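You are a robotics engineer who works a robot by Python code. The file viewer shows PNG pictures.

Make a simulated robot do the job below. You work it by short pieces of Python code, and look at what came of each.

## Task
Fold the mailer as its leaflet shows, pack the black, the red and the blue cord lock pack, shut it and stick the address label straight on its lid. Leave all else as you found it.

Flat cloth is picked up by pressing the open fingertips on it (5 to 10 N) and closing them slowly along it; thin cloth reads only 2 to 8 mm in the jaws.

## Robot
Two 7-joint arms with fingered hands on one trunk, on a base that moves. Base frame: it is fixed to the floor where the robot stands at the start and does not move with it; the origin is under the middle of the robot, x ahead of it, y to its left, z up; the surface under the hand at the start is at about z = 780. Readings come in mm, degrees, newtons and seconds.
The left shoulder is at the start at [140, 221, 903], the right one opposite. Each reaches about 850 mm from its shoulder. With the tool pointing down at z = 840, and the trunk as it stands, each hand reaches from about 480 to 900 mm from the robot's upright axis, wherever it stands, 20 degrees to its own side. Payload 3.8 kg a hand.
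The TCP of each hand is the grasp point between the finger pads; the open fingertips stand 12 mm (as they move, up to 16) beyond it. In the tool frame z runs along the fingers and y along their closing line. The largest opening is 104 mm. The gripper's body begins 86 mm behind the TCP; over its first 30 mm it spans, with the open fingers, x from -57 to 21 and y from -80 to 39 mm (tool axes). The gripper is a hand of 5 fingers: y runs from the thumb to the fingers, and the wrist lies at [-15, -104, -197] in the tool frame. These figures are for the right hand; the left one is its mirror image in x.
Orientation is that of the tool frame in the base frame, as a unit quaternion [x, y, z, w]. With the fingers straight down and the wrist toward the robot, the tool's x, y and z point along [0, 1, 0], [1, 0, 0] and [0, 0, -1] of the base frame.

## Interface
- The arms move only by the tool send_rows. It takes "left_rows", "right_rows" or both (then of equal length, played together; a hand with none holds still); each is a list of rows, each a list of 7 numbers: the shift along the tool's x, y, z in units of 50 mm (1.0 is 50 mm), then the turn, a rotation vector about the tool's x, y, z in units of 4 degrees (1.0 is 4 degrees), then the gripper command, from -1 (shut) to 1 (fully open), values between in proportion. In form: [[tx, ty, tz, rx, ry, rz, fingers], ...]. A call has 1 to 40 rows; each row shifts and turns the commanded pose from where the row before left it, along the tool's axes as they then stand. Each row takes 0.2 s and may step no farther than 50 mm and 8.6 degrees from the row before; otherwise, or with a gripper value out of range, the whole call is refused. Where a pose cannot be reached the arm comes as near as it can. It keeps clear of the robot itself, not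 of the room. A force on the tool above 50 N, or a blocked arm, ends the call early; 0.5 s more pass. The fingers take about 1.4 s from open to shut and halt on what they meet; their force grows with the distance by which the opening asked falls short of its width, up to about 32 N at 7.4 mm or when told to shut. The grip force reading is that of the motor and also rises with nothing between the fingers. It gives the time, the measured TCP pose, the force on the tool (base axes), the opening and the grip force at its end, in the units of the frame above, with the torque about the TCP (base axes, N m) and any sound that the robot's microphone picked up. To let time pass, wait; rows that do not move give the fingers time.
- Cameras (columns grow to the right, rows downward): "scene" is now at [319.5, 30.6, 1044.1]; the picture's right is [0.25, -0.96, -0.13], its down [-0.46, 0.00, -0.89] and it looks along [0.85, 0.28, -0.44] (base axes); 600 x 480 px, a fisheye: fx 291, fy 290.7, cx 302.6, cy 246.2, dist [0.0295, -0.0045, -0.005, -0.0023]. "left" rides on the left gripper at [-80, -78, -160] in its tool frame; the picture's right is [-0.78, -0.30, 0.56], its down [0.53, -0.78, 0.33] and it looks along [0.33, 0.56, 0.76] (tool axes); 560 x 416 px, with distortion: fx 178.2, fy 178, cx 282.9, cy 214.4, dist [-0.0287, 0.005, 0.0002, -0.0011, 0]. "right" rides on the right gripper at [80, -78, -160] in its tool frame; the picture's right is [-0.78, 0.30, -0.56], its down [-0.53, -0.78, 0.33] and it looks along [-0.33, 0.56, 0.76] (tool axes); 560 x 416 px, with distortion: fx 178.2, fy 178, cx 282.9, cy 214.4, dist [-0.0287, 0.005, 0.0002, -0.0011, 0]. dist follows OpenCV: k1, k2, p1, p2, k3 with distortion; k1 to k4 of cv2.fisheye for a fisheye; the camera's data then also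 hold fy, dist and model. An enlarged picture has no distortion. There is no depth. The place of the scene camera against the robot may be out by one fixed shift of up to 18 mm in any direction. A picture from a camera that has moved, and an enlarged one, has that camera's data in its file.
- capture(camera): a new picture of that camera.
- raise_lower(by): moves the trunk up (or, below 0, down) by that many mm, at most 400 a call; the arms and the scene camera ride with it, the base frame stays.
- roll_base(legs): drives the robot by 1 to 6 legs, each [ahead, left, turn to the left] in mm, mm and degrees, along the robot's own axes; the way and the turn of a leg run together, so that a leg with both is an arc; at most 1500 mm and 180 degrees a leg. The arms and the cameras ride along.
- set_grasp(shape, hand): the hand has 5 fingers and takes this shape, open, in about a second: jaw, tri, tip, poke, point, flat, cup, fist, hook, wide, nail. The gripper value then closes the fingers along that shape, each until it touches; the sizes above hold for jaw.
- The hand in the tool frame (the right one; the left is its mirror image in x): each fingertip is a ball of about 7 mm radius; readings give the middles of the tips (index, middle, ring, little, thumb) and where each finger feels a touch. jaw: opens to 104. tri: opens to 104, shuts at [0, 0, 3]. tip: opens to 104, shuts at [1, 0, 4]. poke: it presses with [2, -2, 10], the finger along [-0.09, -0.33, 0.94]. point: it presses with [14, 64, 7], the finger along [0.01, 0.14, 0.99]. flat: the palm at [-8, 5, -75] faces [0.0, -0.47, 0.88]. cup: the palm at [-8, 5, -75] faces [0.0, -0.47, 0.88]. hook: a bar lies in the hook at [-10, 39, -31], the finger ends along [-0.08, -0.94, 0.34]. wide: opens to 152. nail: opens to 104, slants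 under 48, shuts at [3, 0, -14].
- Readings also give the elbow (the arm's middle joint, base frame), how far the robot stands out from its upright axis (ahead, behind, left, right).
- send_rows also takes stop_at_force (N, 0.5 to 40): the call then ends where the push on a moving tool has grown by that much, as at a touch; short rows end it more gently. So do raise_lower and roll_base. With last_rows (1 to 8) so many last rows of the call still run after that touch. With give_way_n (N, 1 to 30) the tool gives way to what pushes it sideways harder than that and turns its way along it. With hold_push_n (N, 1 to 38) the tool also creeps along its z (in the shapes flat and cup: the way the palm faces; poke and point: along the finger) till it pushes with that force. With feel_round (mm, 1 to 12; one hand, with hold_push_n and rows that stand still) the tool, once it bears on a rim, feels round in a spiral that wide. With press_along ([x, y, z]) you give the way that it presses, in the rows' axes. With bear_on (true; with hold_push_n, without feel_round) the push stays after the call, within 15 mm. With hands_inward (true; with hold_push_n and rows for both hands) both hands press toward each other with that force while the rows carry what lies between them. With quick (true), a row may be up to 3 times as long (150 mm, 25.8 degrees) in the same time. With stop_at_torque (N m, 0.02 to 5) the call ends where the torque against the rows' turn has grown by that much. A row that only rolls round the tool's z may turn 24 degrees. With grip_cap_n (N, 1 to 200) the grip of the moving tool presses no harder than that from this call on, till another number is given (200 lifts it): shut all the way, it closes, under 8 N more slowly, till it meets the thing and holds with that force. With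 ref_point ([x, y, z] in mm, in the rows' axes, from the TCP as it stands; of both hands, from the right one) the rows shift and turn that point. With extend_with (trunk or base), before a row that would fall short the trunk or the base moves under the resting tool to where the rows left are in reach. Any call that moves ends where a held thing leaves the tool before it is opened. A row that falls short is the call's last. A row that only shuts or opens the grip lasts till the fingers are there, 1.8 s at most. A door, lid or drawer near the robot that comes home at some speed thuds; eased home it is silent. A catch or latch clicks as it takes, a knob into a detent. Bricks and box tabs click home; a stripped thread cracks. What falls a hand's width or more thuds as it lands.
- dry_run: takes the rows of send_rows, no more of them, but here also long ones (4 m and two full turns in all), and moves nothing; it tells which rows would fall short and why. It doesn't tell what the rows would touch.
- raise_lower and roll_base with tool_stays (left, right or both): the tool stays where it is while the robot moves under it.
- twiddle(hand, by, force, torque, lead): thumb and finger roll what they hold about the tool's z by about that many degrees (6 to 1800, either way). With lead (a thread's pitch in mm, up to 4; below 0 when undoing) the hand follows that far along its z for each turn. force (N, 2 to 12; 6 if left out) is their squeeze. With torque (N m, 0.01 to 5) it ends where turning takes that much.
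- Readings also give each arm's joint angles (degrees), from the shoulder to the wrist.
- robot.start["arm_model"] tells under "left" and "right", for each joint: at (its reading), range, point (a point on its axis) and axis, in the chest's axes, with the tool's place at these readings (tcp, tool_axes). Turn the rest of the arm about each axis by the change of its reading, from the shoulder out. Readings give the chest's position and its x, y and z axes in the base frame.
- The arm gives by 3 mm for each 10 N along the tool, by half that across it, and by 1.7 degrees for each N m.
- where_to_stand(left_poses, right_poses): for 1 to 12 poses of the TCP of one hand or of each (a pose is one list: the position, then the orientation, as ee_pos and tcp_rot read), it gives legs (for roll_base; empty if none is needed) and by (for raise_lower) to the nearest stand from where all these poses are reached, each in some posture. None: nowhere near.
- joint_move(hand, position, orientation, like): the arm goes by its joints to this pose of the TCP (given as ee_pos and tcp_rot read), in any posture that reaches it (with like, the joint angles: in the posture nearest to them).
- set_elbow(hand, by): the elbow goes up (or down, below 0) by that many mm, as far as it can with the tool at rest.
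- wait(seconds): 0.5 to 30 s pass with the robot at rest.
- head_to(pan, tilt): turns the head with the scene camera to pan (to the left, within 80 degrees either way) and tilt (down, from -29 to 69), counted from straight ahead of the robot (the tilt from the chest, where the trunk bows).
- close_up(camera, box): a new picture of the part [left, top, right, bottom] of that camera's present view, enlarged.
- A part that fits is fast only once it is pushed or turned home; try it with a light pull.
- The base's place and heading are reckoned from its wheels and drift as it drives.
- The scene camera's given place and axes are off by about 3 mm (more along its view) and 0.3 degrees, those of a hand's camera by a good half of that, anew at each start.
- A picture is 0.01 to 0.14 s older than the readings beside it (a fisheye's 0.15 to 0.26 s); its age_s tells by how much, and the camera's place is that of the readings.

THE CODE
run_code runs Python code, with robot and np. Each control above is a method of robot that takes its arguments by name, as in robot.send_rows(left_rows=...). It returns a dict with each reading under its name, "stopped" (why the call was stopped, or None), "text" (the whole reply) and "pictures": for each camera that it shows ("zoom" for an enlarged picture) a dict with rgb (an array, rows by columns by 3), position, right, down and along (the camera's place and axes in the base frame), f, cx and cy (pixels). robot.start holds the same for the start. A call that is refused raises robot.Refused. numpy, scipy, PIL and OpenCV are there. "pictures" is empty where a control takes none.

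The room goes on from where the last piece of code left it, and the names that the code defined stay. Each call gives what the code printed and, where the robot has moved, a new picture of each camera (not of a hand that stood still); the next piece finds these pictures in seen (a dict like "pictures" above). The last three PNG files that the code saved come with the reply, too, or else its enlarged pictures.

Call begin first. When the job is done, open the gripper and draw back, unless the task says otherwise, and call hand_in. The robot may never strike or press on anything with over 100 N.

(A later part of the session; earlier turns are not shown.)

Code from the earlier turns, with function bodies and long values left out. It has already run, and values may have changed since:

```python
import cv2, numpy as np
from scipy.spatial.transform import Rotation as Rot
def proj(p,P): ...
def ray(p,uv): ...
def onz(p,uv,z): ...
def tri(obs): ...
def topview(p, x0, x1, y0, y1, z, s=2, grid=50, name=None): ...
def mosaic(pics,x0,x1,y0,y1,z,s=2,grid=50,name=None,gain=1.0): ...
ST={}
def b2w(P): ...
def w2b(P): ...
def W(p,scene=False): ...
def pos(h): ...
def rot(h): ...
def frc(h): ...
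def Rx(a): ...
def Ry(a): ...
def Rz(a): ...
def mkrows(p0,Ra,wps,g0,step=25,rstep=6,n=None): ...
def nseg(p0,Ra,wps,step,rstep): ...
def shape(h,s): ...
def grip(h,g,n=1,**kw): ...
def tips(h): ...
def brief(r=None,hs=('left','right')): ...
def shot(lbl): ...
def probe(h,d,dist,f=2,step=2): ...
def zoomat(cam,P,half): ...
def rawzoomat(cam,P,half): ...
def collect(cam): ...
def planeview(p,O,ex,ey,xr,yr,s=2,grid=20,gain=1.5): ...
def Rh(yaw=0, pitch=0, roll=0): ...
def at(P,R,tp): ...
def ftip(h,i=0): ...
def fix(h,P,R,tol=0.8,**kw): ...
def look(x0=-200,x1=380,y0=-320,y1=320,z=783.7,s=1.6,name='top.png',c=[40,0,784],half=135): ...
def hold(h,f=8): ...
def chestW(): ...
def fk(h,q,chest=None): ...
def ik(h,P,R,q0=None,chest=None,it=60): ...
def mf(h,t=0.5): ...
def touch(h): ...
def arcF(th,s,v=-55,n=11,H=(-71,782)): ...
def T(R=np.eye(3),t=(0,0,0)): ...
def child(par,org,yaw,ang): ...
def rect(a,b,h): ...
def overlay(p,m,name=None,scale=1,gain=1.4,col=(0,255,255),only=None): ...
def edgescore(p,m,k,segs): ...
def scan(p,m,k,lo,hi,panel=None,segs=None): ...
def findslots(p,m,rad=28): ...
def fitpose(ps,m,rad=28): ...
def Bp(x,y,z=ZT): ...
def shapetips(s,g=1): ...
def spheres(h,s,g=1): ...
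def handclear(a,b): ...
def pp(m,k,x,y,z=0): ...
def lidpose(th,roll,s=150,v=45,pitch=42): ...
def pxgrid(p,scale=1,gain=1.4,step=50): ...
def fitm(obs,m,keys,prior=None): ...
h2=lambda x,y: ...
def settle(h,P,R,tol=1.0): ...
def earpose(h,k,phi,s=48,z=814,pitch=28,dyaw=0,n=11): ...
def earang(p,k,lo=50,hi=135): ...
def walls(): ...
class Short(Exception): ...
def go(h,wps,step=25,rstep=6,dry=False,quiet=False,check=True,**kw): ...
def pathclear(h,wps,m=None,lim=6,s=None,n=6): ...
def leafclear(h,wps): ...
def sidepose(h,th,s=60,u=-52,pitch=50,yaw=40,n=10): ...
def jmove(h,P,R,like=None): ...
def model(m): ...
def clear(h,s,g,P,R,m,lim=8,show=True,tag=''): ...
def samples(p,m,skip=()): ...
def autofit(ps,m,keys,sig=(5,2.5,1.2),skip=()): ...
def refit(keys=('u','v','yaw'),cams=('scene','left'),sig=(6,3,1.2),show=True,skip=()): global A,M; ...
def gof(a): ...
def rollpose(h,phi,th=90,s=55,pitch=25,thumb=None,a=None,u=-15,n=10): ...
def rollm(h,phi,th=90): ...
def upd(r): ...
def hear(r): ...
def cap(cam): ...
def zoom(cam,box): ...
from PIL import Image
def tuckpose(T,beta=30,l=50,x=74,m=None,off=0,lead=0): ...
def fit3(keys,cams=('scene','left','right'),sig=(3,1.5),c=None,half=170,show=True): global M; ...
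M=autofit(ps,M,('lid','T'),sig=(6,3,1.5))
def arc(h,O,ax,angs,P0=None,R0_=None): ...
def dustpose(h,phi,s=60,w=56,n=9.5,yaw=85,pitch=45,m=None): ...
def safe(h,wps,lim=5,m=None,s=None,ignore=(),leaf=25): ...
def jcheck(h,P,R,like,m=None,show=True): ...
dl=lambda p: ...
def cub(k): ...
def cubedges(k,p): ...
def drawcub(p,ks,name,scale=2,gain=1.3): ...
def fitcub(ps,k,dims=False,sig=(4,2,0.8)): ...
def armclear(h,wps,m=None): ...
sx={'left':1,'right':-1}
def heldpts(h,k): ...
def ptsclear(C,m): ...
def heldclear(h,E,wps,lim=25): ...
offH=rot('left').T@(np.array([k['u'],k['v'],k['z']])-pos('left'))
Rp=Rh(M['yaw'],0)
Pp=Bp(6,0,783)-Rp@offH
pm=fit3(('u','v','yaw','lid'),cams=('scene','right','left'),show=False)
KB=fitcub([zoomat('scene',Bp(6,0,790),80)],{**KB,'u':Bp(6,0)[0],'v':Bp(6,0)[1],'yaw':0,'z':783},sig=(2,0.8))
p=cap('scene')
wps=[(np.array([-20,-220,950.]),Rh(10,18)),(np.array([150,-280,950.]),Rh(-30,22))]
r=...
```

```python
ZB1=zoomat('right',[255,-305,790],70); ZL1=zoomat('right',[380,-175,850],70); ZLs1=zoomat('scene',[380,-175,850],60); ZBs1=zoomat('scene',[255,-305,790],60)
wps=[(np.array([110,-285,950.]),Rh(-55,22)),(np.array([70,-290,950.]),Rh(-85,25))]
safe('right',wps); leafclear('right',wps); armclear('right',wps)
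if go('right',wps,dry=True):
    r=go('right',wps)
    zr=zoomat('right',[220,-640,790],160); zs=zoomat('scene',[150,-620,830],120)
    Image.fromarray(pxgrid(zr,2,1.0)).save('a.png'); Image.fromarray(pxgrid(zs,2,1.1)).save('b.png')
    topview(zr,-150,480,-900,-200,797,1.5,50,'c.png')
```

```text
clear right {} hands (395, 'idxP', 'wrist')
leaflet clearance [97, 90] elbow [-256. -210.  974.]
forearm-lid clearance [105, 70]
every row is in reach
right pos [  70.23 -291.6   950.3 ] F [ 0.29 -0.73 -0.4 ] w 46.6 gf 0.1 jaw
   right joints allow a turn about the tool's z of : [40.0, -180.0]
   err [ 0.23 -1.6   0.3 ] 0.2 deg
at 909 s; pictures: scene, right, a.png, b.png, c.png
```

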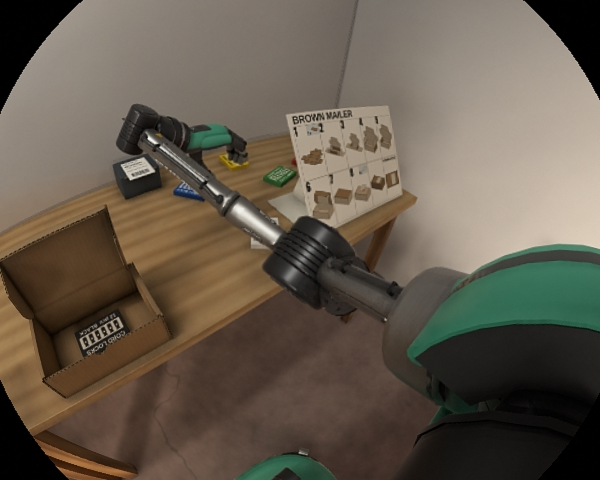

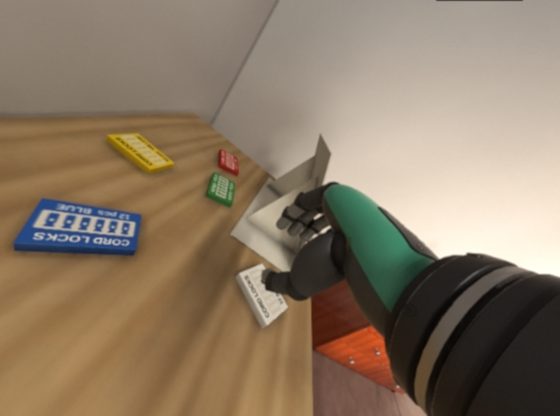

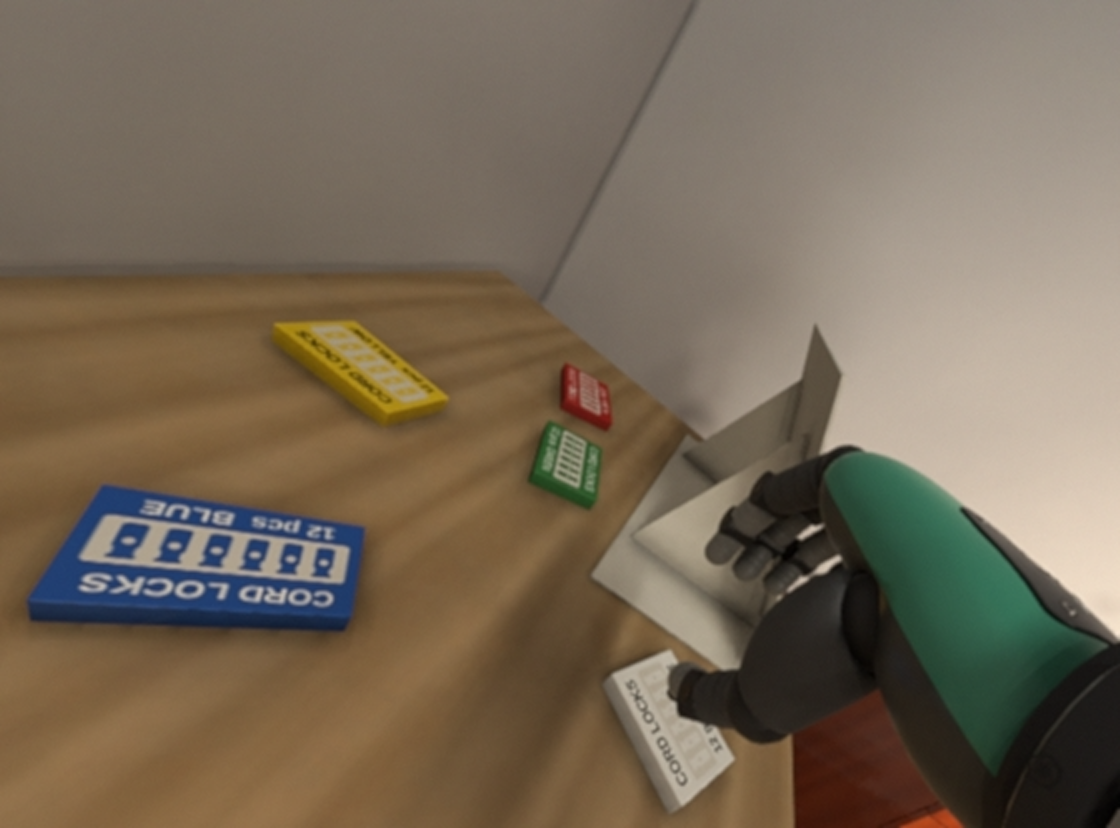

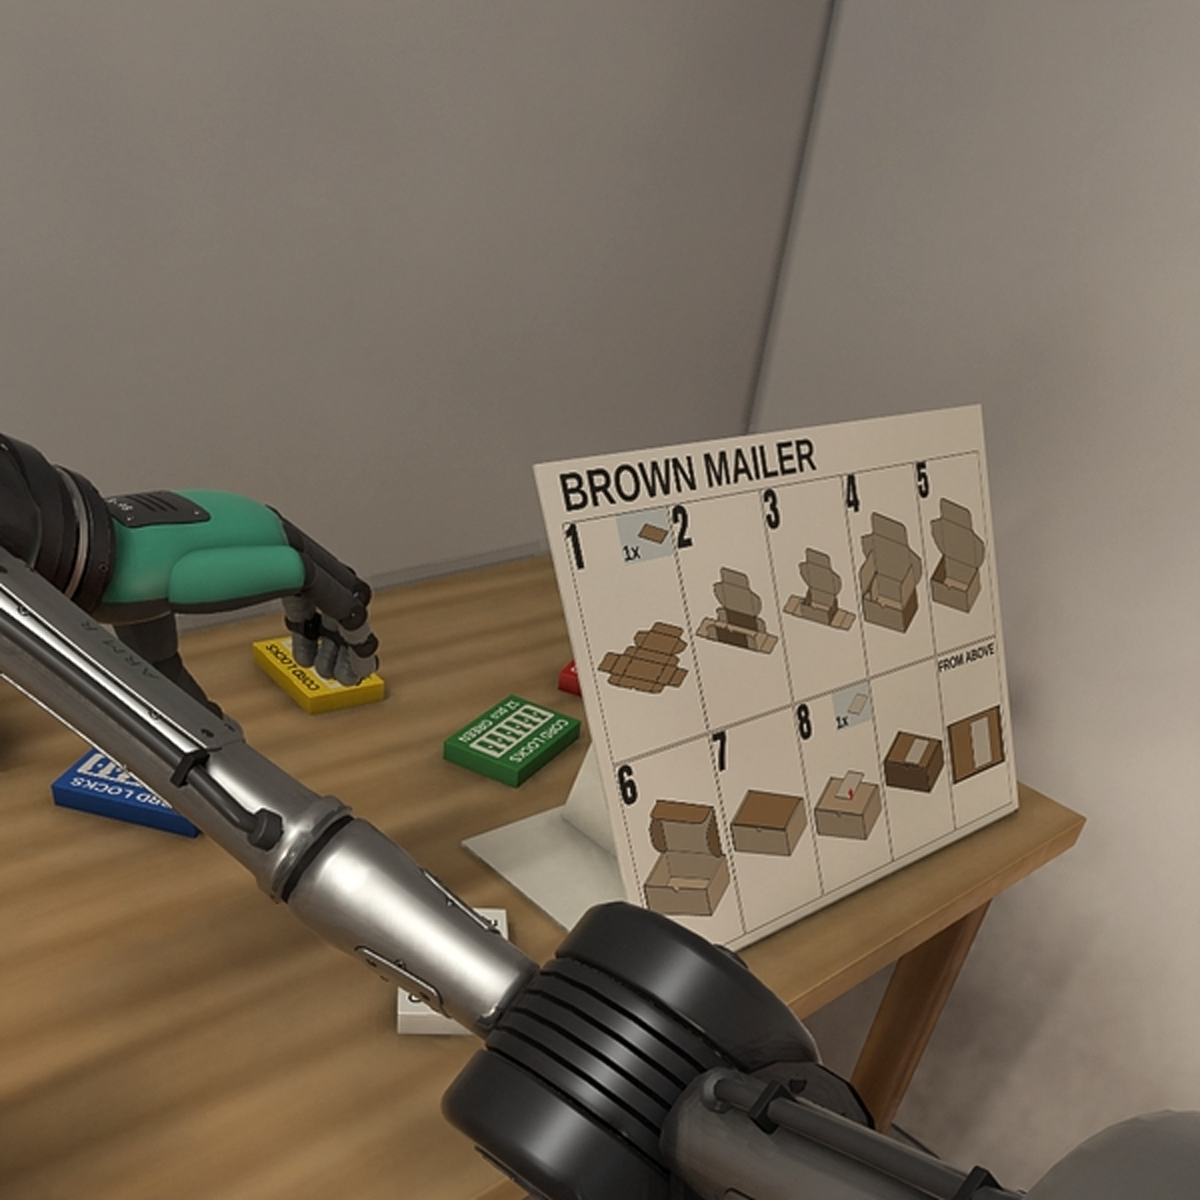

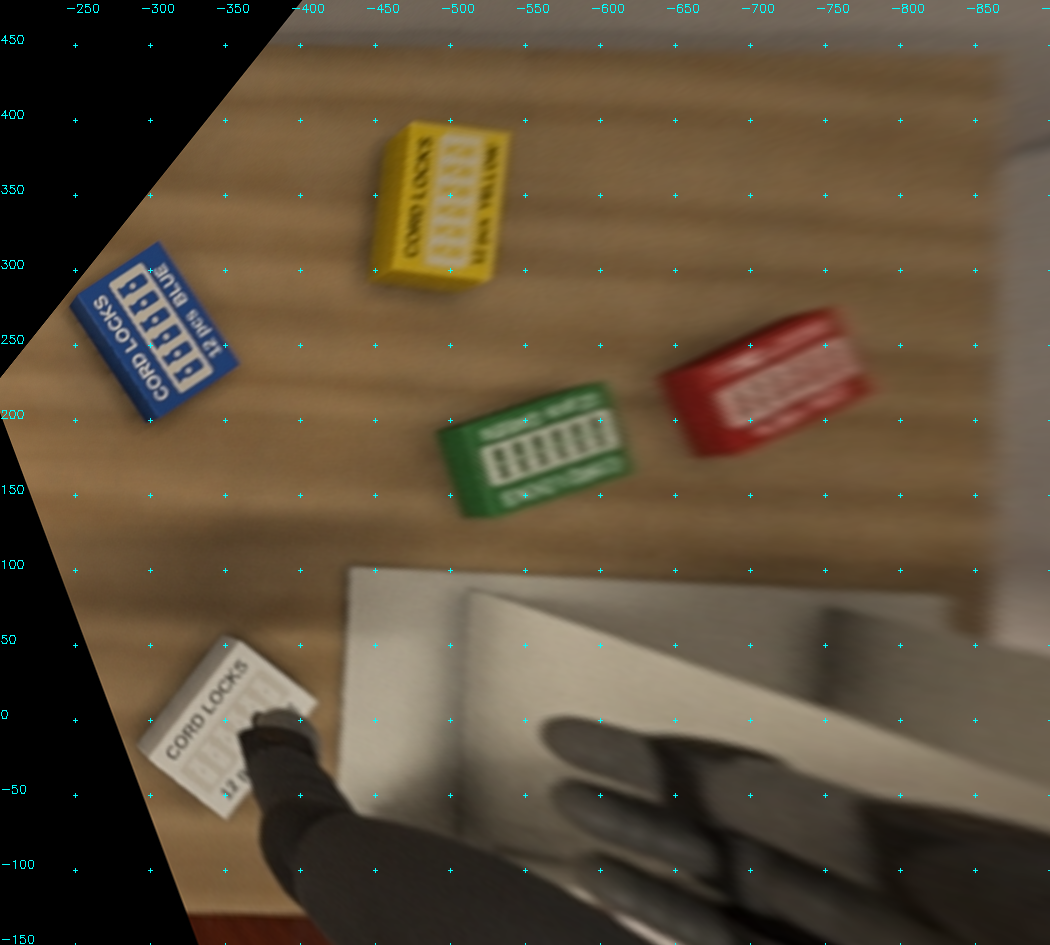

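```python
print('top right',tri([(zs,h2(980,404)),(zr,h2(815,323))]), tri([(zs,h2(980,404)),(zr,h2(842,374))]))
print('top left',tri([(zs,h2(533,465)),(zr,h2(815,323))]), tri([(zs,h2(533,465)),(zr,h2(842,374))]))
print('bottom right',onz(zs,h2(1018,806),782),'table corner',onz(zs,h2(1086,819),780),'foot',onz(zs,h2(461,845),782),onz(zr,h2(592,576),782),onz(zr,h2(688,434),782))
print('gusset feet',onz(zr,h2(633,536),782),onz(zr,h2(684,456),782))
z2=zoomat('right',[226,-722,790],70)
KR=fitcub([z2],{'u':226,'v':-722,'yaw':24},sig=(4,2,0.8)); KG=fitcub([zr],{'u':180,'v':-567,'yaw':16},sig=(4,2,0.8)); KY=fitcub([zr],{'u':346,'v':-502,'yaw':84},sig=(4,2,0.8))
KU=fitcub([ZB1,ZBs1,zoomat('right',[258,-305,790],70)],{'u':258,'v':-305,'yaw':-56},dims=True,sig=(4,2,0.8))
drawcub(z2,[KR,KG],'a.png',2,1.1); drawcub(ZB1,[KU],'b.png',2,1.1)
```

```text
top right (array([  38.91, -862.94, 1043.94]), [0.9, 0.9]) (array([ -14.1 , -766.41, 1045.62]), [21.4, 21.4])
top left (array([  89.28, -470.13, 1044.49]), [9.7, 9.7]) (array([  61.62, -446.36, 1044.84]), [0.7, 0.7])
bottom right [[-105.26 -863.42  782.  ]] table corner [[-149.1  -901.26  780.  ]] foot [[ 103.58 -447.78  782.  ]] [[  98.55 -450.27  782.  ]] [[  78.15 -871.15  782.  ]]
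gusset feet [[  82.19 -535.75  782.  ]] [[  68.34 -786.75  782.  ]]
{'u': 225.4, 'v': -724.0, 'yaw': 26.0, 'd': [64.5, 99.0, 17.0]} 0.13
{'u': 177.7, 'v': -564.8, 'yaw': 18.0, 'd': [64.5, 99.0, 17.0]} 0.072
{'u': 348.6, 'v': -506.3, 'yaw': 82.8, 'd': [64.5, 99.0, 17.0]} 0.068
{'u': 258.8, 'v': -304.3, 'yaw': -56.3, 'd': [57.8, 96.9, 23.9]} 0.545
at 909 s; pictures: a.png, b.png
```

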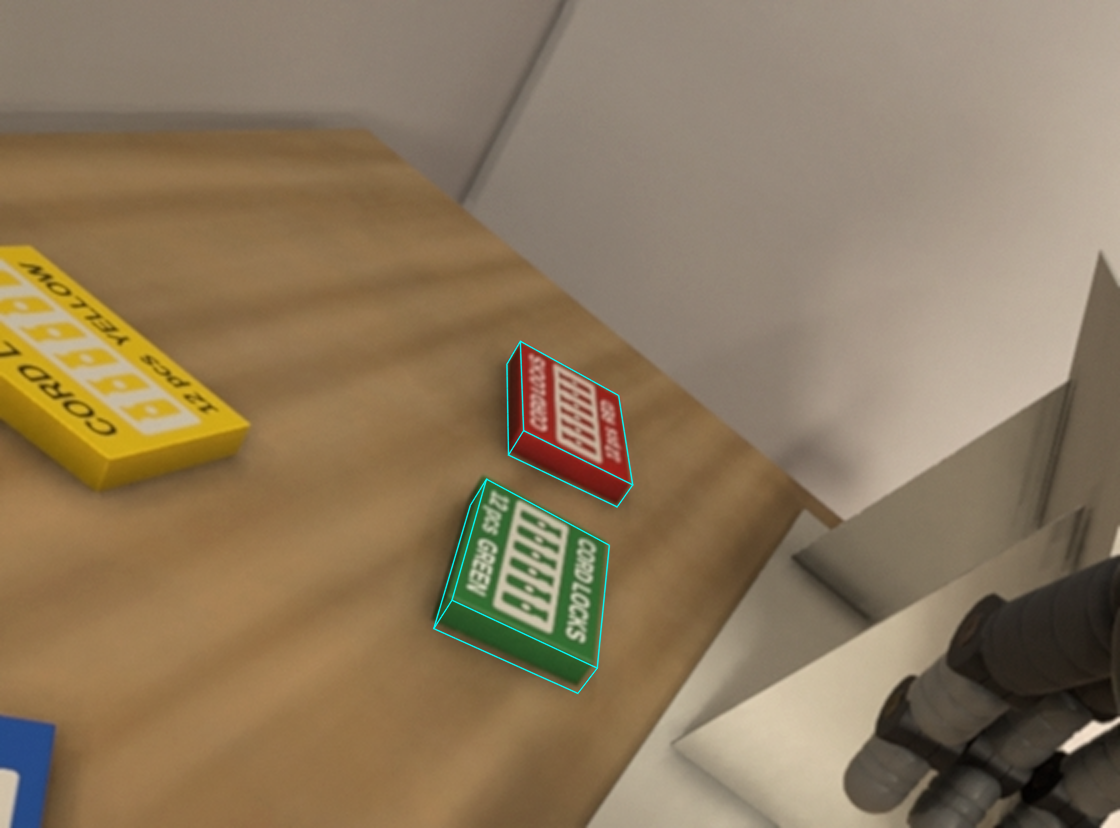

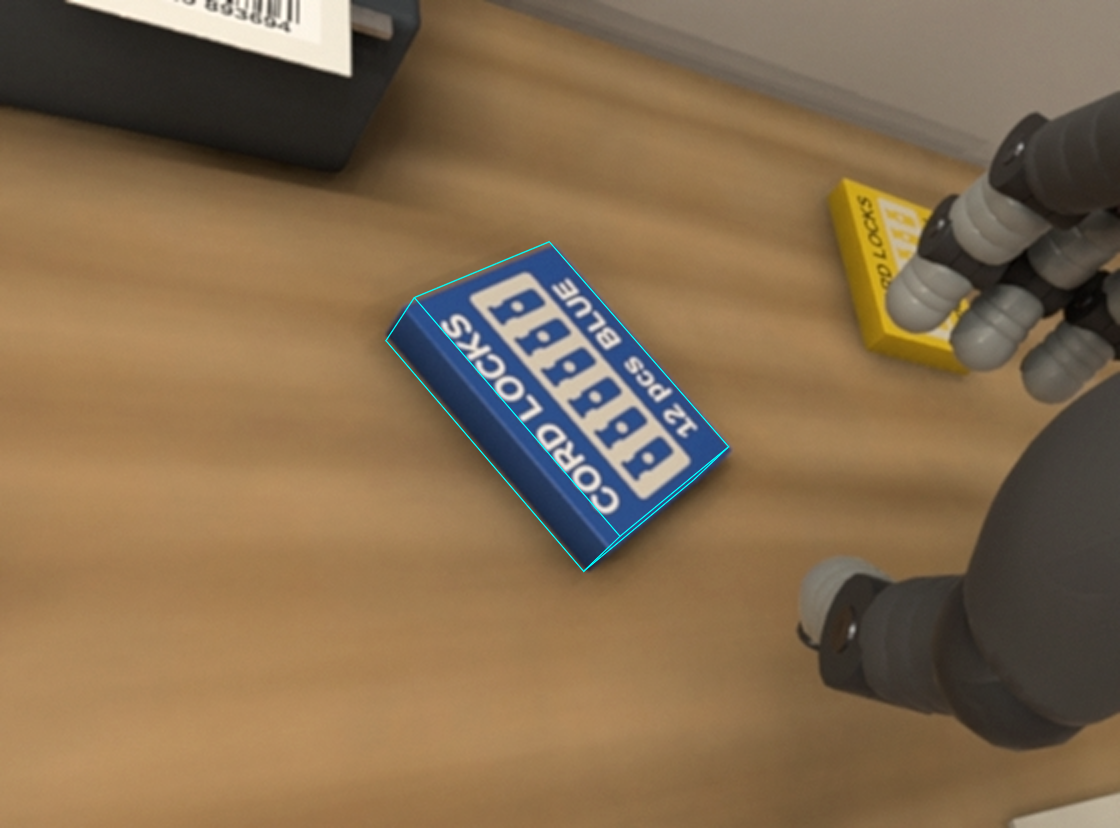

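```python
KU=fitcub([ZB1,ZBs1],{'u':258,'v':-305,'yaw':-56},sig=(2,0.8))
def quad(a,b,c,d,n=16,m=24):
    a,b,c,d=map(lambda x:np.array(x,float),(a,b,c,d)); return np.vstack([np.linspace(a+(d-a)*t,b+(c-b)*t,m) for t in np.linspace(0,1,n)])
LEAF=np.vstack([quad([-84,-440,782],[-105,-863,782],[39,-863,1045],[61,-446,1045]),quad([-88,-528,782],[82,-535,782],[36,-533,1005],[35,-533,1005],12,8),quad([-100,-780,782],[68,-787,782],[22,-785,1005],[21,-785,1005],12,8)])
from scipy.spatial import cKDTree
LT=cKDTree(LEAF)
DISP=quad([350,-115,880],[350,-240,880],[450,-240,880],[450,-115,880],6,6); DT=cKDTree(np.vstack([DISP,DISP-[0,0,40],DISP-[0,0,80]]))
def boxtree():
    F,PP=model(M); return cKDTree(np.vstack([np.linspace(a,b,8) for k in ('lid','T','DL','DR','F','L','R') for a,b in zip(PP[k],np.roll(PP[k],1,0))]))
BT=boxtree()
def armobs(h,pts,P,R,s,g):
    N,C,r=spheres(h,s,g); C=P+C@R.T
    A=np.vstack([np.linspace(pts[1],pts[3],8),np.linspace(pts[3],pts[5],10)]); ra=np.r_[np.full(7,52),65,65,np.full(9,40)]
    C2=np.vstack([C,A]); r2=np.r_[r,ra]
    return {'leaf':round((LT.query(C2)[0]-r2).min()),'box':round((BT.query(C2)[0]-r2).min()),'disp':round((DT.query(C2)[0]-r2).min()),'wall':round((465-C2[:,0]-r2).min()),'z':round((A[:,2]-ra).min()-780)}
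c0,Rc0=chestW(); print(c0,ST['robot x, y, heading'])
def axisW():
    x,y,hd=ST['robot x, y, heading']; return b2w([x,y,0])[:2],hd-18.4
A0,hd0=axisW(); print(A0,hd0)
def chestat(A,psi,dz=0):
    Q=Rz(psi-hd0); return np.r_[A,0]+Q@(c0-np.r_[A0,0])+[0,0,dz],Q@Rc0
def tiltR(h,yaw,t):   # tilt toward the index side about the closing line
    return Rh(yaw,0)@Rot.from_rotvec([0,np.radians(t)*(1 if h=='left' else -1),0]).as_matrix()
Pr=np.array([225.4,-724,792.])
for nm,h,R,s in (('d35','left',tiltR('left',-154,35),'tip'),('b','left',Rh(-64,0),'jaw'),('r35','right',tiltR('right',26,35),'tip'),('rb','right',Rh(-64,0),'jaw')):
    print(nm,'wrist',(Pr+R@[15*sx[h],-104,-197]).round())
    for A,psi in (((-400,-330),-45),((-400,-300),-60),((-400,-250),-70),((-400,-400),-30),((-400,-480),-15),((-390,-200),-10)):
        ch=chestat(A,psi,-30); q,e1,e2,pts=ik(h,Pr,R,[60,50,-45,90,40,-60,45],ch,it=150)
        print('  ',A,psi,round(np.linalg.norm(pts[5]-pts[1])),round(e1),round(e2),q.round(),armobs(h,pts,Pr,R,s,0.5),pts[3].round())
```

```text
{'u': 262.1, 'v': -308.4, 'yaw': -56.7, 'd': [64.5, 99.0, 17.0]} 0.322
[-548.59   63.9  1118.4 ] [-33.0, 124.8, 18.6]
[-566.81   65.85] 0.20000000000000284
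d35 wrist [ 275. -588.  962.]
   (-400, -330) -45 618 0 0 [  81.   18.  -53.   26.  103.  -71. -128.] {'leaf': 18, 'box': 204, 'disp': 281, 'wall': 148, 'z': 142} [  38. -362. 1003.]
   (-400, -300) -60 585 0 0 [  68.   44.  -46.   51.  105.  -67. -118.] {'leaf': 68, 'box': 198, 'disp': 233, 'wall': 148, 'z': 133} [  81. -322.  978.]
   (-400, -250) -70 587 0 0 [  64.   52.  -42.   50.  107.  -65. -117.] {'leaf': 73, 'box': 188, 'disp': 227, 'wall': 148, 'z': 137} [  87. -318.  982.]
   (-400, -400) -30 622 9 1 [  85.    4.  -58.   17.  105.  -74. -135.] {'leaf': -29, 'box': 247, 'disp': 298, 'wall': 148, 'z': 142} [  -8. -413. 1034.]
   (-400, -480) -15 621 22 2 [  85.   -7.  -60.   15.  105.  -78. -140.] {'leaf': -25, 'box': 305, 'disp': 298, 'wall': 148, 'z': 142} [ -42. -439. 1038.]
   (-390, -200) -10 622 263 21 [  81.  -22.  -63.    4.   97.  -55. -131.] {'leaf': 115, 'box': 61, 'disp': 159, 'wall': 148, 'z': 79} [ -65. -151.  989.]
b wrist [ 193. -624.  989.]
   (-400, -330) -45 576 0 0 [ 75.  24. -55.  56.  55. -58.   4.] {'leaf': 23, 'box': 194, 'disp': 267, 'wall': 173, 'z': 132} [  46. -329.  977.]
   (-400, -300) -60 543 0 0 [ 67.  45. -49.  70.  55. -59.  13.] {'leaf': 48, 'box': 195, 'disp': 229, 'wall': 173, 'z': 129} [  82. -314.  974.]
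   (-400, -250) -70 547 0 0 [ 64.  53. -46.  68.  57. -57.  15.] {'leaf': 50, 'box': 186, 'disp': 224, 'wall': 173, 'z': 137} [  89. -311.  982.]
   (-400, -400) -30 586 0 0 [ 78.  12. -59.  50.  58. -57.  -3.] {'leaf': 1, 'box': 226, 'disp': 302, 'wall': 173, 'z': 137} [  14. -347.  982.]
   (-400, -480) -15 596 0 0 [ 79.   1. -61.  45.  63. -57. -13.] {'leaf': -24, 'box': 275, 'disp': 347, 'wall': 173, 'z': 143} [ -25. -377.  988.]
   (-390, -200) -10 616 143 21 [ 84. -22. -85.  27.  62. -26.  10.] {'leaf': 31, 'box': 88, 'disp': 285, 'wall': 173, 'z': 133} [ -72. -176. 1020.]
r35 wrist [  88. -679.  962.]
   (-400, -330) -45 622 9 2 [ 87. -22. -90.  15.  75. -29. -41.] {'leaf': -32, 'box': 534, 'disp': 433, 'wall': 190, 'z': 140} [-242. -608. 1023.]
   (-400, -300) -60 615 72 9 [  87.  -22. -100.   30.   75.  -20.  -35.] {'leaf': -36, 'box': 548, 'disp': 433, 'wall': 190, 'z': 121} [-322. -605. 1005.]
   (-400, -250) -70 613 135 14 [ 84. -22. -94.  31.  72. -17. -43.] {'leaf': 17, 'box': 526, 'disp': 433, 'wall': 190, 'z': 119} [-378. -561.  995.]
   (-400, -400) -30 566 0 0 [ 78.   7. -75.  60.  34. -49.  -6.] {'leaf': -28, 'box': 548, 'disp': 433, 'wall': 190, 'z': 133} [-230. -767.  978.]
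   (-400, -480) -15 506 0 0 [ 73.  24. -71.  82.  23. -63.  10.] {'leaf': -33, 'box': 548, 'disp': 433, 'wall': 190, 'z': 114} [-185. -864.  959.]
   (-390, -200) -10 537 0 0 [ 67.  53. -59.  72.  53. -41. -26.] {'leaf': -31, 'box': 458, 'disp': 433, 'wall': 190, 'z': 141} [-241. -674.  986.]
rb wrist [ 166. -637.  989.]
   (-400, -330) -45 620 45 11 [ 88. -22. -84.  22.  38. -58.  76.] {'leaf': -26, 'box': 539, 'disp': 366, 'wall': 178, 'z': 160} [-240. -610. 1034.]
   (-400, -300) -60 612 113 16 [  89.  -22. -100.   34.   47.  -49.   82.] {'leaf': -36, 'box': 551, 'disp': 366, 'wall': 178, 'z': 141} [-321. -607. 1012.]
   (-400, -250) -70 607 165 20 [  88.  -22. -101.   38.   43.  -42.   81.] {'leaf': 12, 'box': 529, 'disp': 366, 'wall': 178, 'z': 124} [-377. -563. 1001.]
   (-400, -400) -30 621 64 4 [ 87. -20. -61.  15.  18. -73.  75.] {'leaf': -27, 'box': 557, 'disp': 366, 'wall': 178, 'z': 164} [-172. -634. 1048.]
   (-400, -480) -15 582 0 0 [ 74.   1. -57.  53.  12. -96.  86.] {'leaf': -26, 'box': 577, 'disp': 366, 'wall': 178, 'z': 122} [-138. -761.  967.]
   (-390, -200) -10 585 0 0 [ 73.  32. -48.  51.  23. -78.  65.] {'leaf': -32, 'box': 458, 'disp': 366, 'wall': 178, 'z': 135} [-162. -606.  980.]
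at 909 s; pictures: none, as the robot has not moved
```

```python
wps=[(np.array([90,-270,955.]),Rh(-40,22)),(np.array([-20,-220,950.]),Rh(0,20)),(np.array([-100,-190,900.]),Rh(5,25))]
safe('right',wps); leafclear('right',wps); armclear('right',wps)
r=go('right',wps)
r=upd(robot.head_to(pan=-80,tilt=35)); ph=cap('scene')
topview(ph,-1800,300,-1500,300,0,0.5,200,'a.png')
```

```text
clear right {} hands (358, 'cam', 'cam')
leaflet clearance [111, 172, 210] elbow [-543. -356.  898.]
forearm-lid clearance [123, 225, 262]
right pos [-100.4  -191.21  900.4 ] F [ 0.41  0.28 -0.9 ] w 46.6 gf 0.0 jaw
   right joints allow a turn about the tool's z of : [0.0, -240.0]
   err [-0.4  -1.21  0.4 ] 0.1 deg
at 915 s; pictures: scene, right, a.png
```

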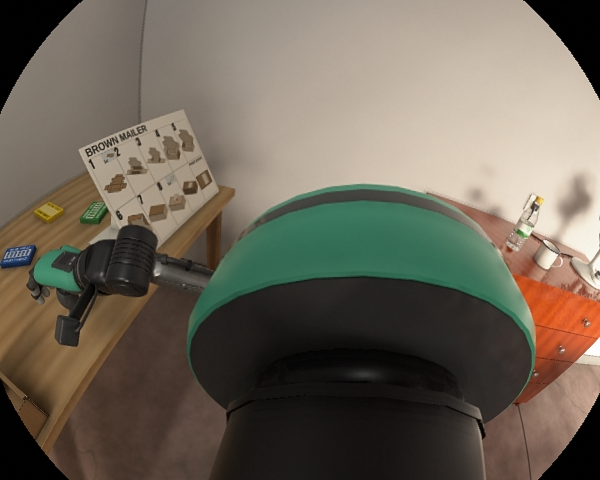

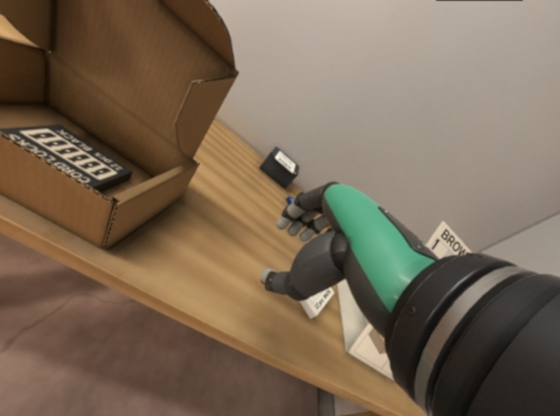

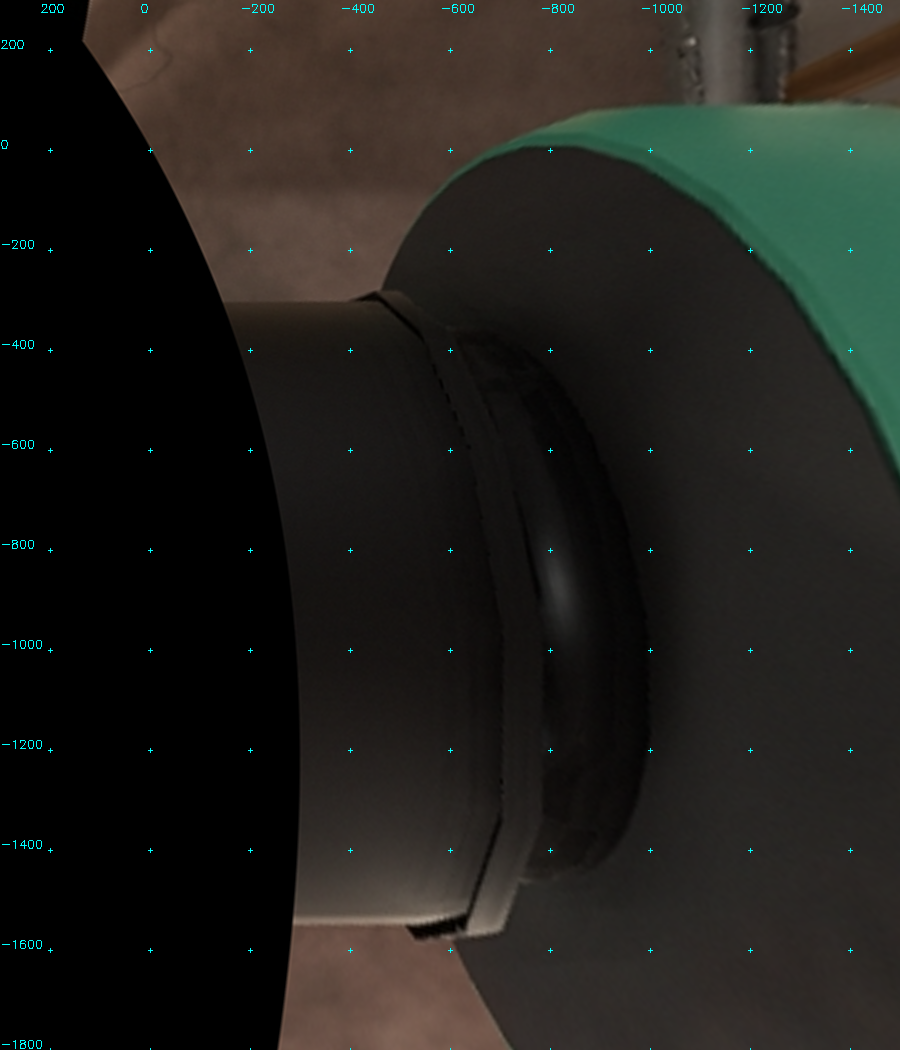

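```python
print('cab front bottom far',onz(ph,(517,403),0))
for z in (700,750,800,850): print(z,'top back-left',onz(ph,(426,192),z),'front edge',onz(ph,(520,277),z),onz(ph,(599,300),z),'bottle',onz(ph,(514,247),z))
r=upd(robot.head_to(pan=-30,tilt=60)); ph2=cap('scene')
topview(ph2,-900,700,-1400,600,0,0.5,200,'a.png')
pl=cap('left'); topview(pl,-1400,700,-1400,600,0,0.5,200,'b.png')
```

```text
cab front bottom far [[-1886.03  -744.34     0.  ]]
700 top back-left [[-1018.62 -1600.98   700.  ]] front edge [[-1380.37  -964.7    700.  ]] [[-2102.24  -988.16   700.  ]] bottle [[-1486.63 -1243.42   700.  ]]
750 top back-left [[ -967.88 -1458.61   750.  ]] front edge [[-1296.81  -880.05   750.  ]] [[-1953.19  -901.39   750.  ]] bottle [[-1393.43 -1133.49   750.  ]]
800 top back-left [[ -917.14 -1316.24   800.  ]] front edge [[-1213.25  -795.41   800.  ]] [[-1804.14  -814.62   800.  ]] bottle [[-1300.23 -1023.56   800.  ]]
850 top back-left [[ -866.4  -1173.86   850.  ]] front edge [[-1129.69  -710.77   850.  ]] [[-1655.08  -727.85   850.  ]] bottle [[-1207.03  -913.63   850.  ]]
at 917 s; pictures: scene, a.png, b.png
```

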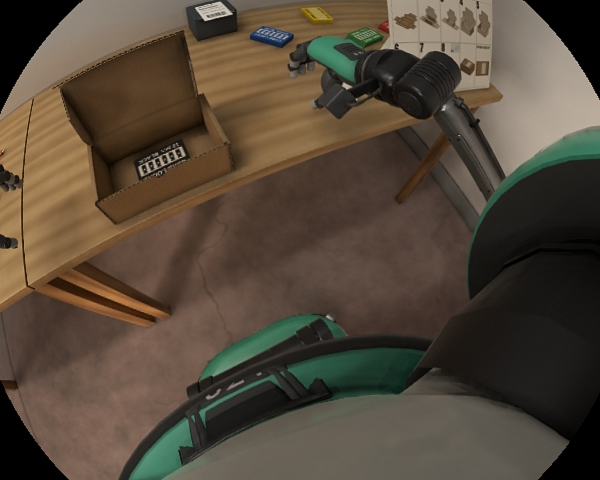

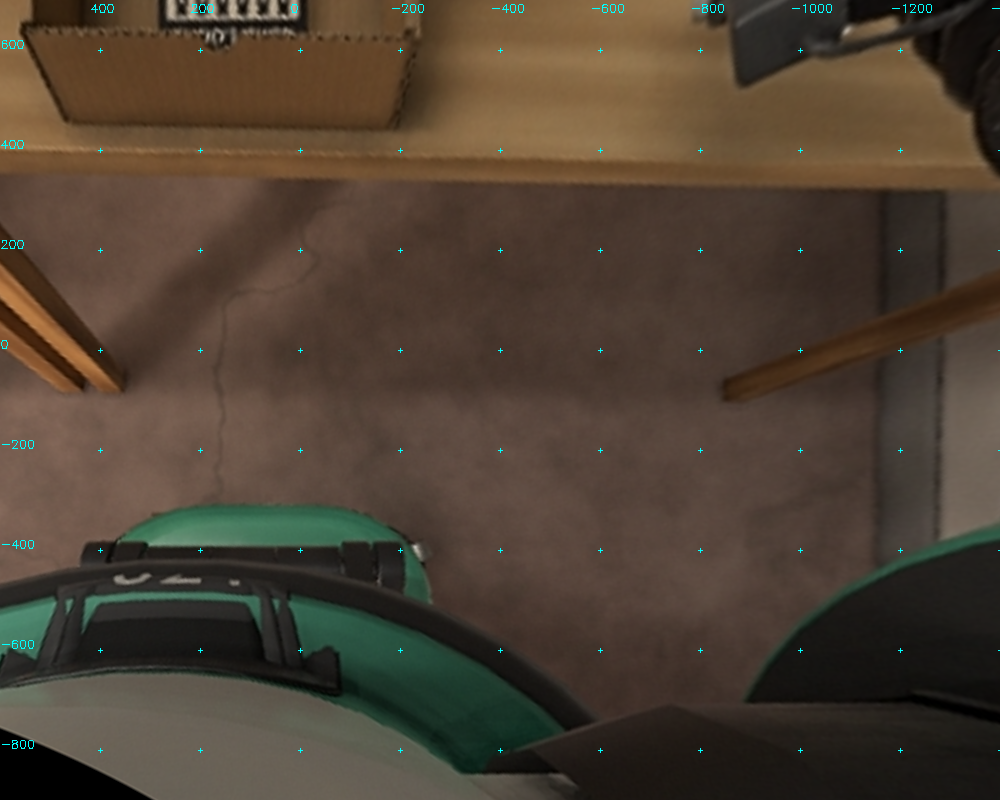

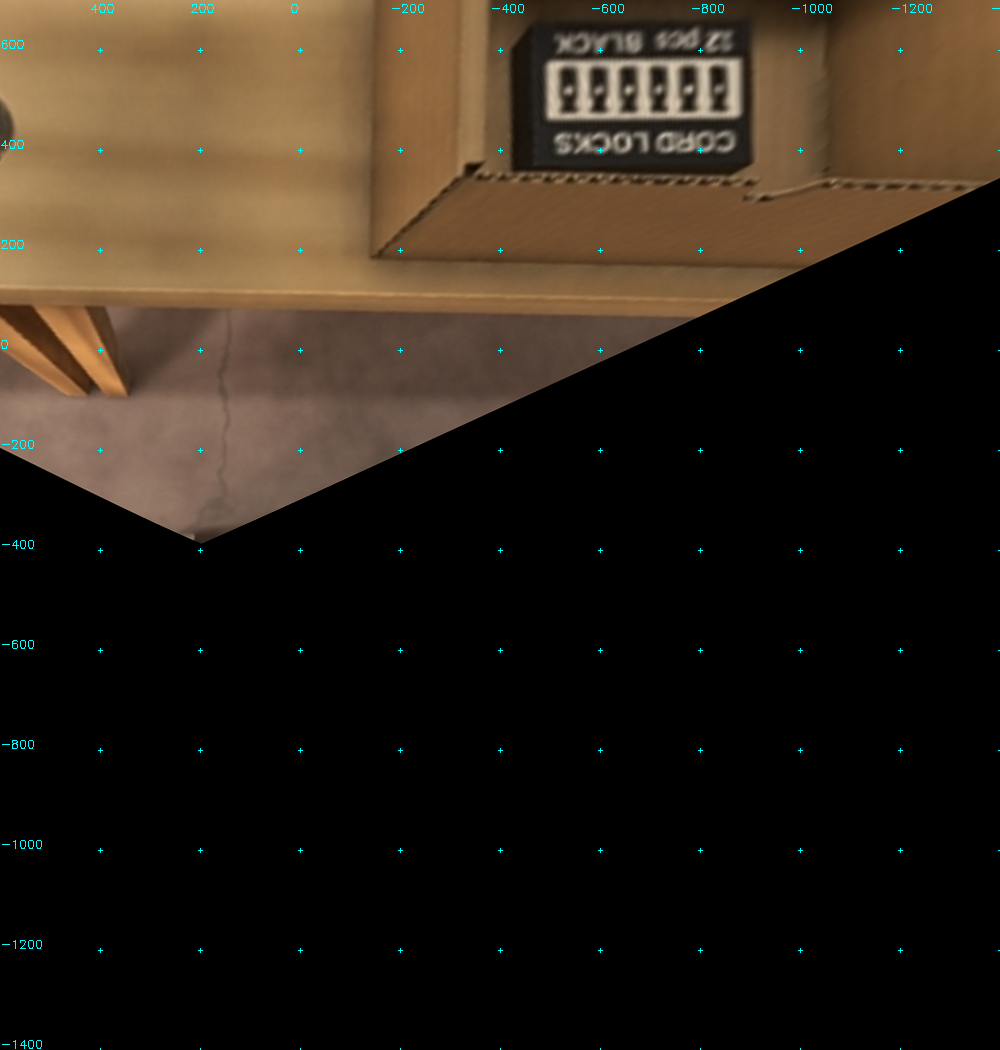

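```python
r=upd(robot.head_to(pan=0,tilt=45))
shape('left','tip')
wps=[(np.array([-100,380,930.]),Rh(-70,5),gof(52)),(np.array([-130,440,930.]),Rh(-125,0))]
safe('left',wps)
if go('left',wps,dry=True):
    r=go('left',wps); print(ST['left_joint angles'])
    zt=zoomat('left',[-500,66,750],330); im=pxgrid(zt,2,1.8)
    A0,hd0=axisW()
    for z,col in ((780,(0,255,255)),(750,(255,255,0))):
        for rad in (200,250):
            P=np.array([[A0[0]+rad*np.cos(a),A0[1]+rad*np.sin(a),z] for a in np.radians(np.arange(-30,150,5))]); uv=(proj(zt,P)+.5)*2; cv2.polylines(im,[np.int32(uv)],False,col,1,cv2.LINE_AA)
    Image.fromarray(im).save('a.png')
```

```text
clear left {} hands (374, 'cam', 'cam')
every row is in reach
left pos [-129.19  441.1   931.8 ] F [0.51 0.25 0.6 ] w 92.3 gf 0.0 tip
   left joints allow a turn about the tool's z of : [70.0, -190.0]
   err [0.81 1.1  1.8 ] 0.4 deg
[71.9, 66.2, -48.4, 81.7, 113.3, -115.6, -102.9]
Traceback (most recent call last):
  File "code133", line 7, in <module>
    zt=zoomat('left',[-500,66,750],330); im=pxgrid(zt,2,1.8)
  File "code13", line 12, in zoomat
    return zoom(cam,[c[0]-half,c[1]-half,c[0]+half,c[1]+half])
  File "code89", line 7, in zoom
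    def zoom(cam,box): return W(hear(robot.close_up(camera=cam,box=[int(round(b)) for b in box]))['pictures']['zoom'],cam=='scene')
                                     ~~~~~~~~~~~~~~^^^^^^^^^^^^^^^^^^^^^^^^^^^^^^^^^^^^^^^^^^^^^
Refused: -100 is not a number from 0 to 560
at 923 s; pictures: scene, left
```

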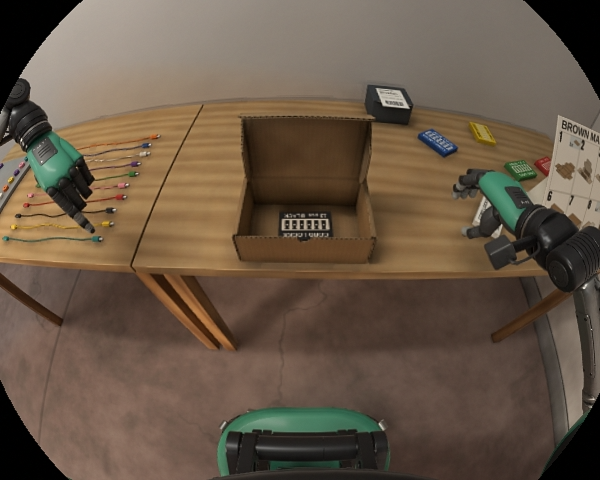

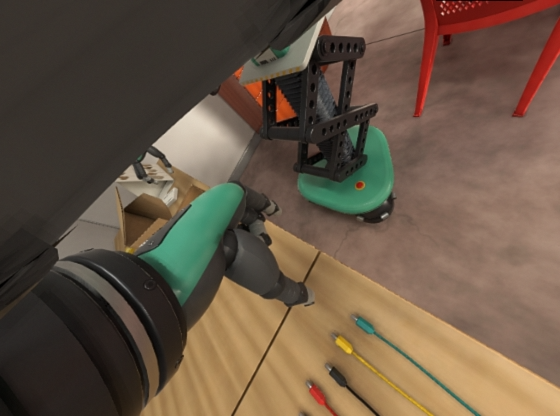

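```python
pl=cap('left'); zt=zoom('left',[200,0,420,200]); zsb=zoom('scene',[190,330,430,480])
Image.fromarray(pxgrid(zt,2,1.8)).save('a.png'); Image.fromarray(pxgrid(zsb,2,1.8)).save('b.png')
print('chair legs',onz(pl,(416,117),0),onz(pl,(518,116),0),onz(pl,(446,45),0))
print(axisW())
```

```text
chair legs [[-1124.97   228.85     0.  ]] [[-1123.33   651.45     0.  ]] [[-1690.     206.28     0.  ]]
(array([-566.78,   65.95]), 0.20000000000000284)
at 923 s; pictures: a.png, b.png
```

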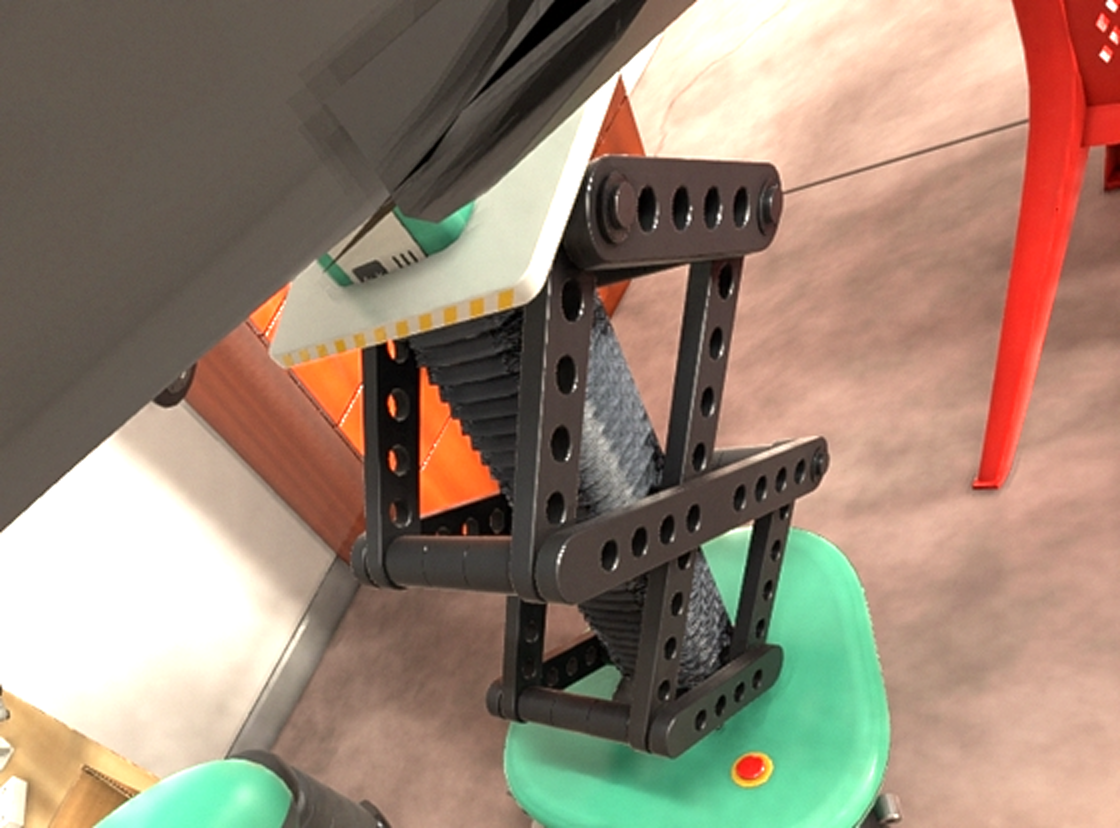

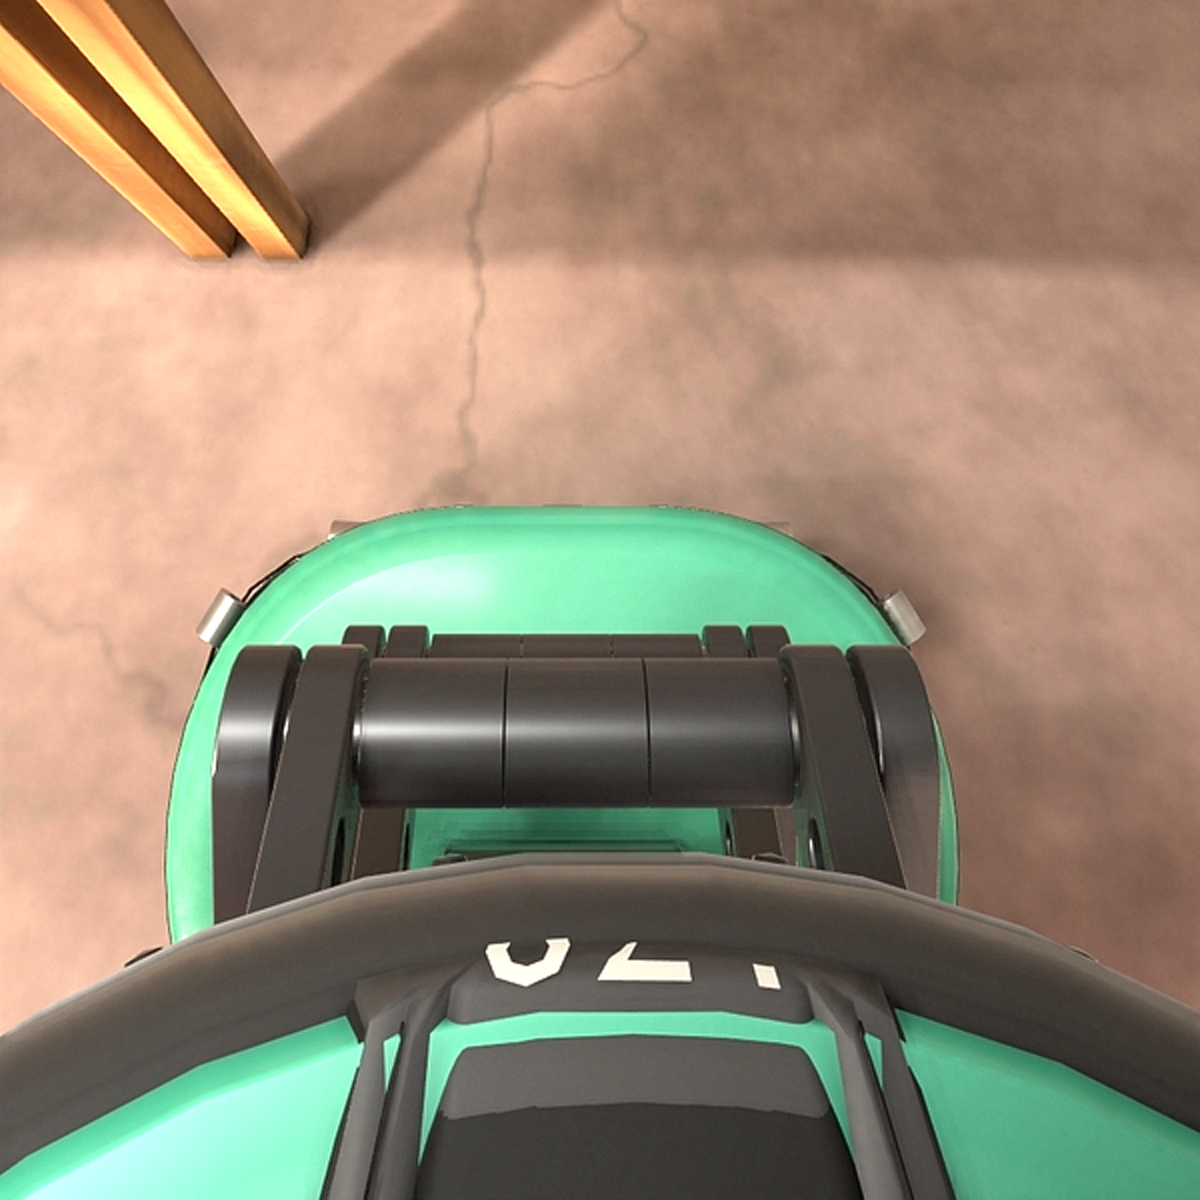

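```python
A0,hd0=axisW()
X,e=tri([(zsb,h2(215,735)),(zt,h2(570,567))]); print('knee left end',X-np.r_[A0,0],e)
for z in (700,740,780,820,860,900):
    print(z,(onz(zt,h2(535,295),z)-np.r_[A0,0]).round(),(onz(zt,h2(275,355),z)-np.r_[A0,0]).round(),(onz(zt,h2(620,76),z)-np.r_[A0,0]).round())
```

```text
knee left end [134.41 129.09 712.86] [1.4, 1.4]
700 [[-179.  -98.  700.]] [[-204. -604.  700.]] [[-468. -150.  700.]]
740 [[-118.  -38.  740.]] [[-140. -493.  740.]] [[-378.  -86.  740.]]
780 [[-57.  21. 780.]] [[ -77. -382.  780.]] [[-287.  -21.  780.]]
820 [[  3.  80. 820.]] [[ -14. -271.  820.]] [[-197.   44.  820.]]
860 [[ 64. 140. 860.]] [[  50. -160.  860.]] [[-107.  109.  860.]]
900 [[125. 199. 900.]] [[113. -49. 900.]] [[-17. 173. 900.]]
at 923 s; pictures: none, as the robot has not moved
```

```python
AF,PSI=np.array([-392,-285.]),-65
def tocur(P,R,dz=0):
    A,hd=axisW(); Q=Rz(hd-PSI); return np.r_[A,0]+Q@(np.array(P,float)-np.r_[AF,0])+[0,0,dz],Q@R
def tofin(P,dz=0):
    A,hd=axisW(); Q=Rz(PSI-hd); return np.r_[AF,0]+(np.array(P,float)-np.r_[A,0])@Q.T-[0,0,dz]
Rd=tiltR('left',-154,35)
pre=tocur([190,-400,900],Rd); print(pre[0])
r=go('left',[(np.array([-130,480,920.]),Rh(-95,0)),pre]); print(ST['left_joint angles'])
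r=upd(robot.raise_lower(by=220)); print(chestW(),pos('left'),pos('right'),ST['left_joint angles'],ST['trunk travel left (down, up)'])
dz=pos('left')[2]-900
wps=[tocur([215,-600,870],Rd,dz),tocur([225.4,-724,850],Rd,dz),tocur([225.4,-724,792],Rd,dz)]
go('left',wps,dry=True)
```

```text
[-218.26  546.04  900.  ]
left pos [-216.34  544.39  900.2 ] F [-0.16  0.47 -0.4 ] w 92.3 gf 0.0 tip
   left joints allow a turn about the tool's z of : [100.0, -120.0]
   err [ 1.92 -1.64  0.2 ] 0.6 deg
[71.8, 121.3, -81.0, 109.1, 152.1, -57.6, -137.8]
(array([-597.77,   64.35, 1340.8 ]), array([[ 1.  ,  0.  ,  0.01],
       [-0.  ,  1.  ,  0.  ],
       [-0.01, -0.  ,  1.  ]])) [-218.84  546.38 1119.  ] [-100.09 -188.36 1118.3 ] [74.8, 111.2, -87.6, 102.3, 142.8, -59.4, -130.1] [-412.0, 45.0]
every row is in reach
at 930 s; pictures: scene, right, left
```

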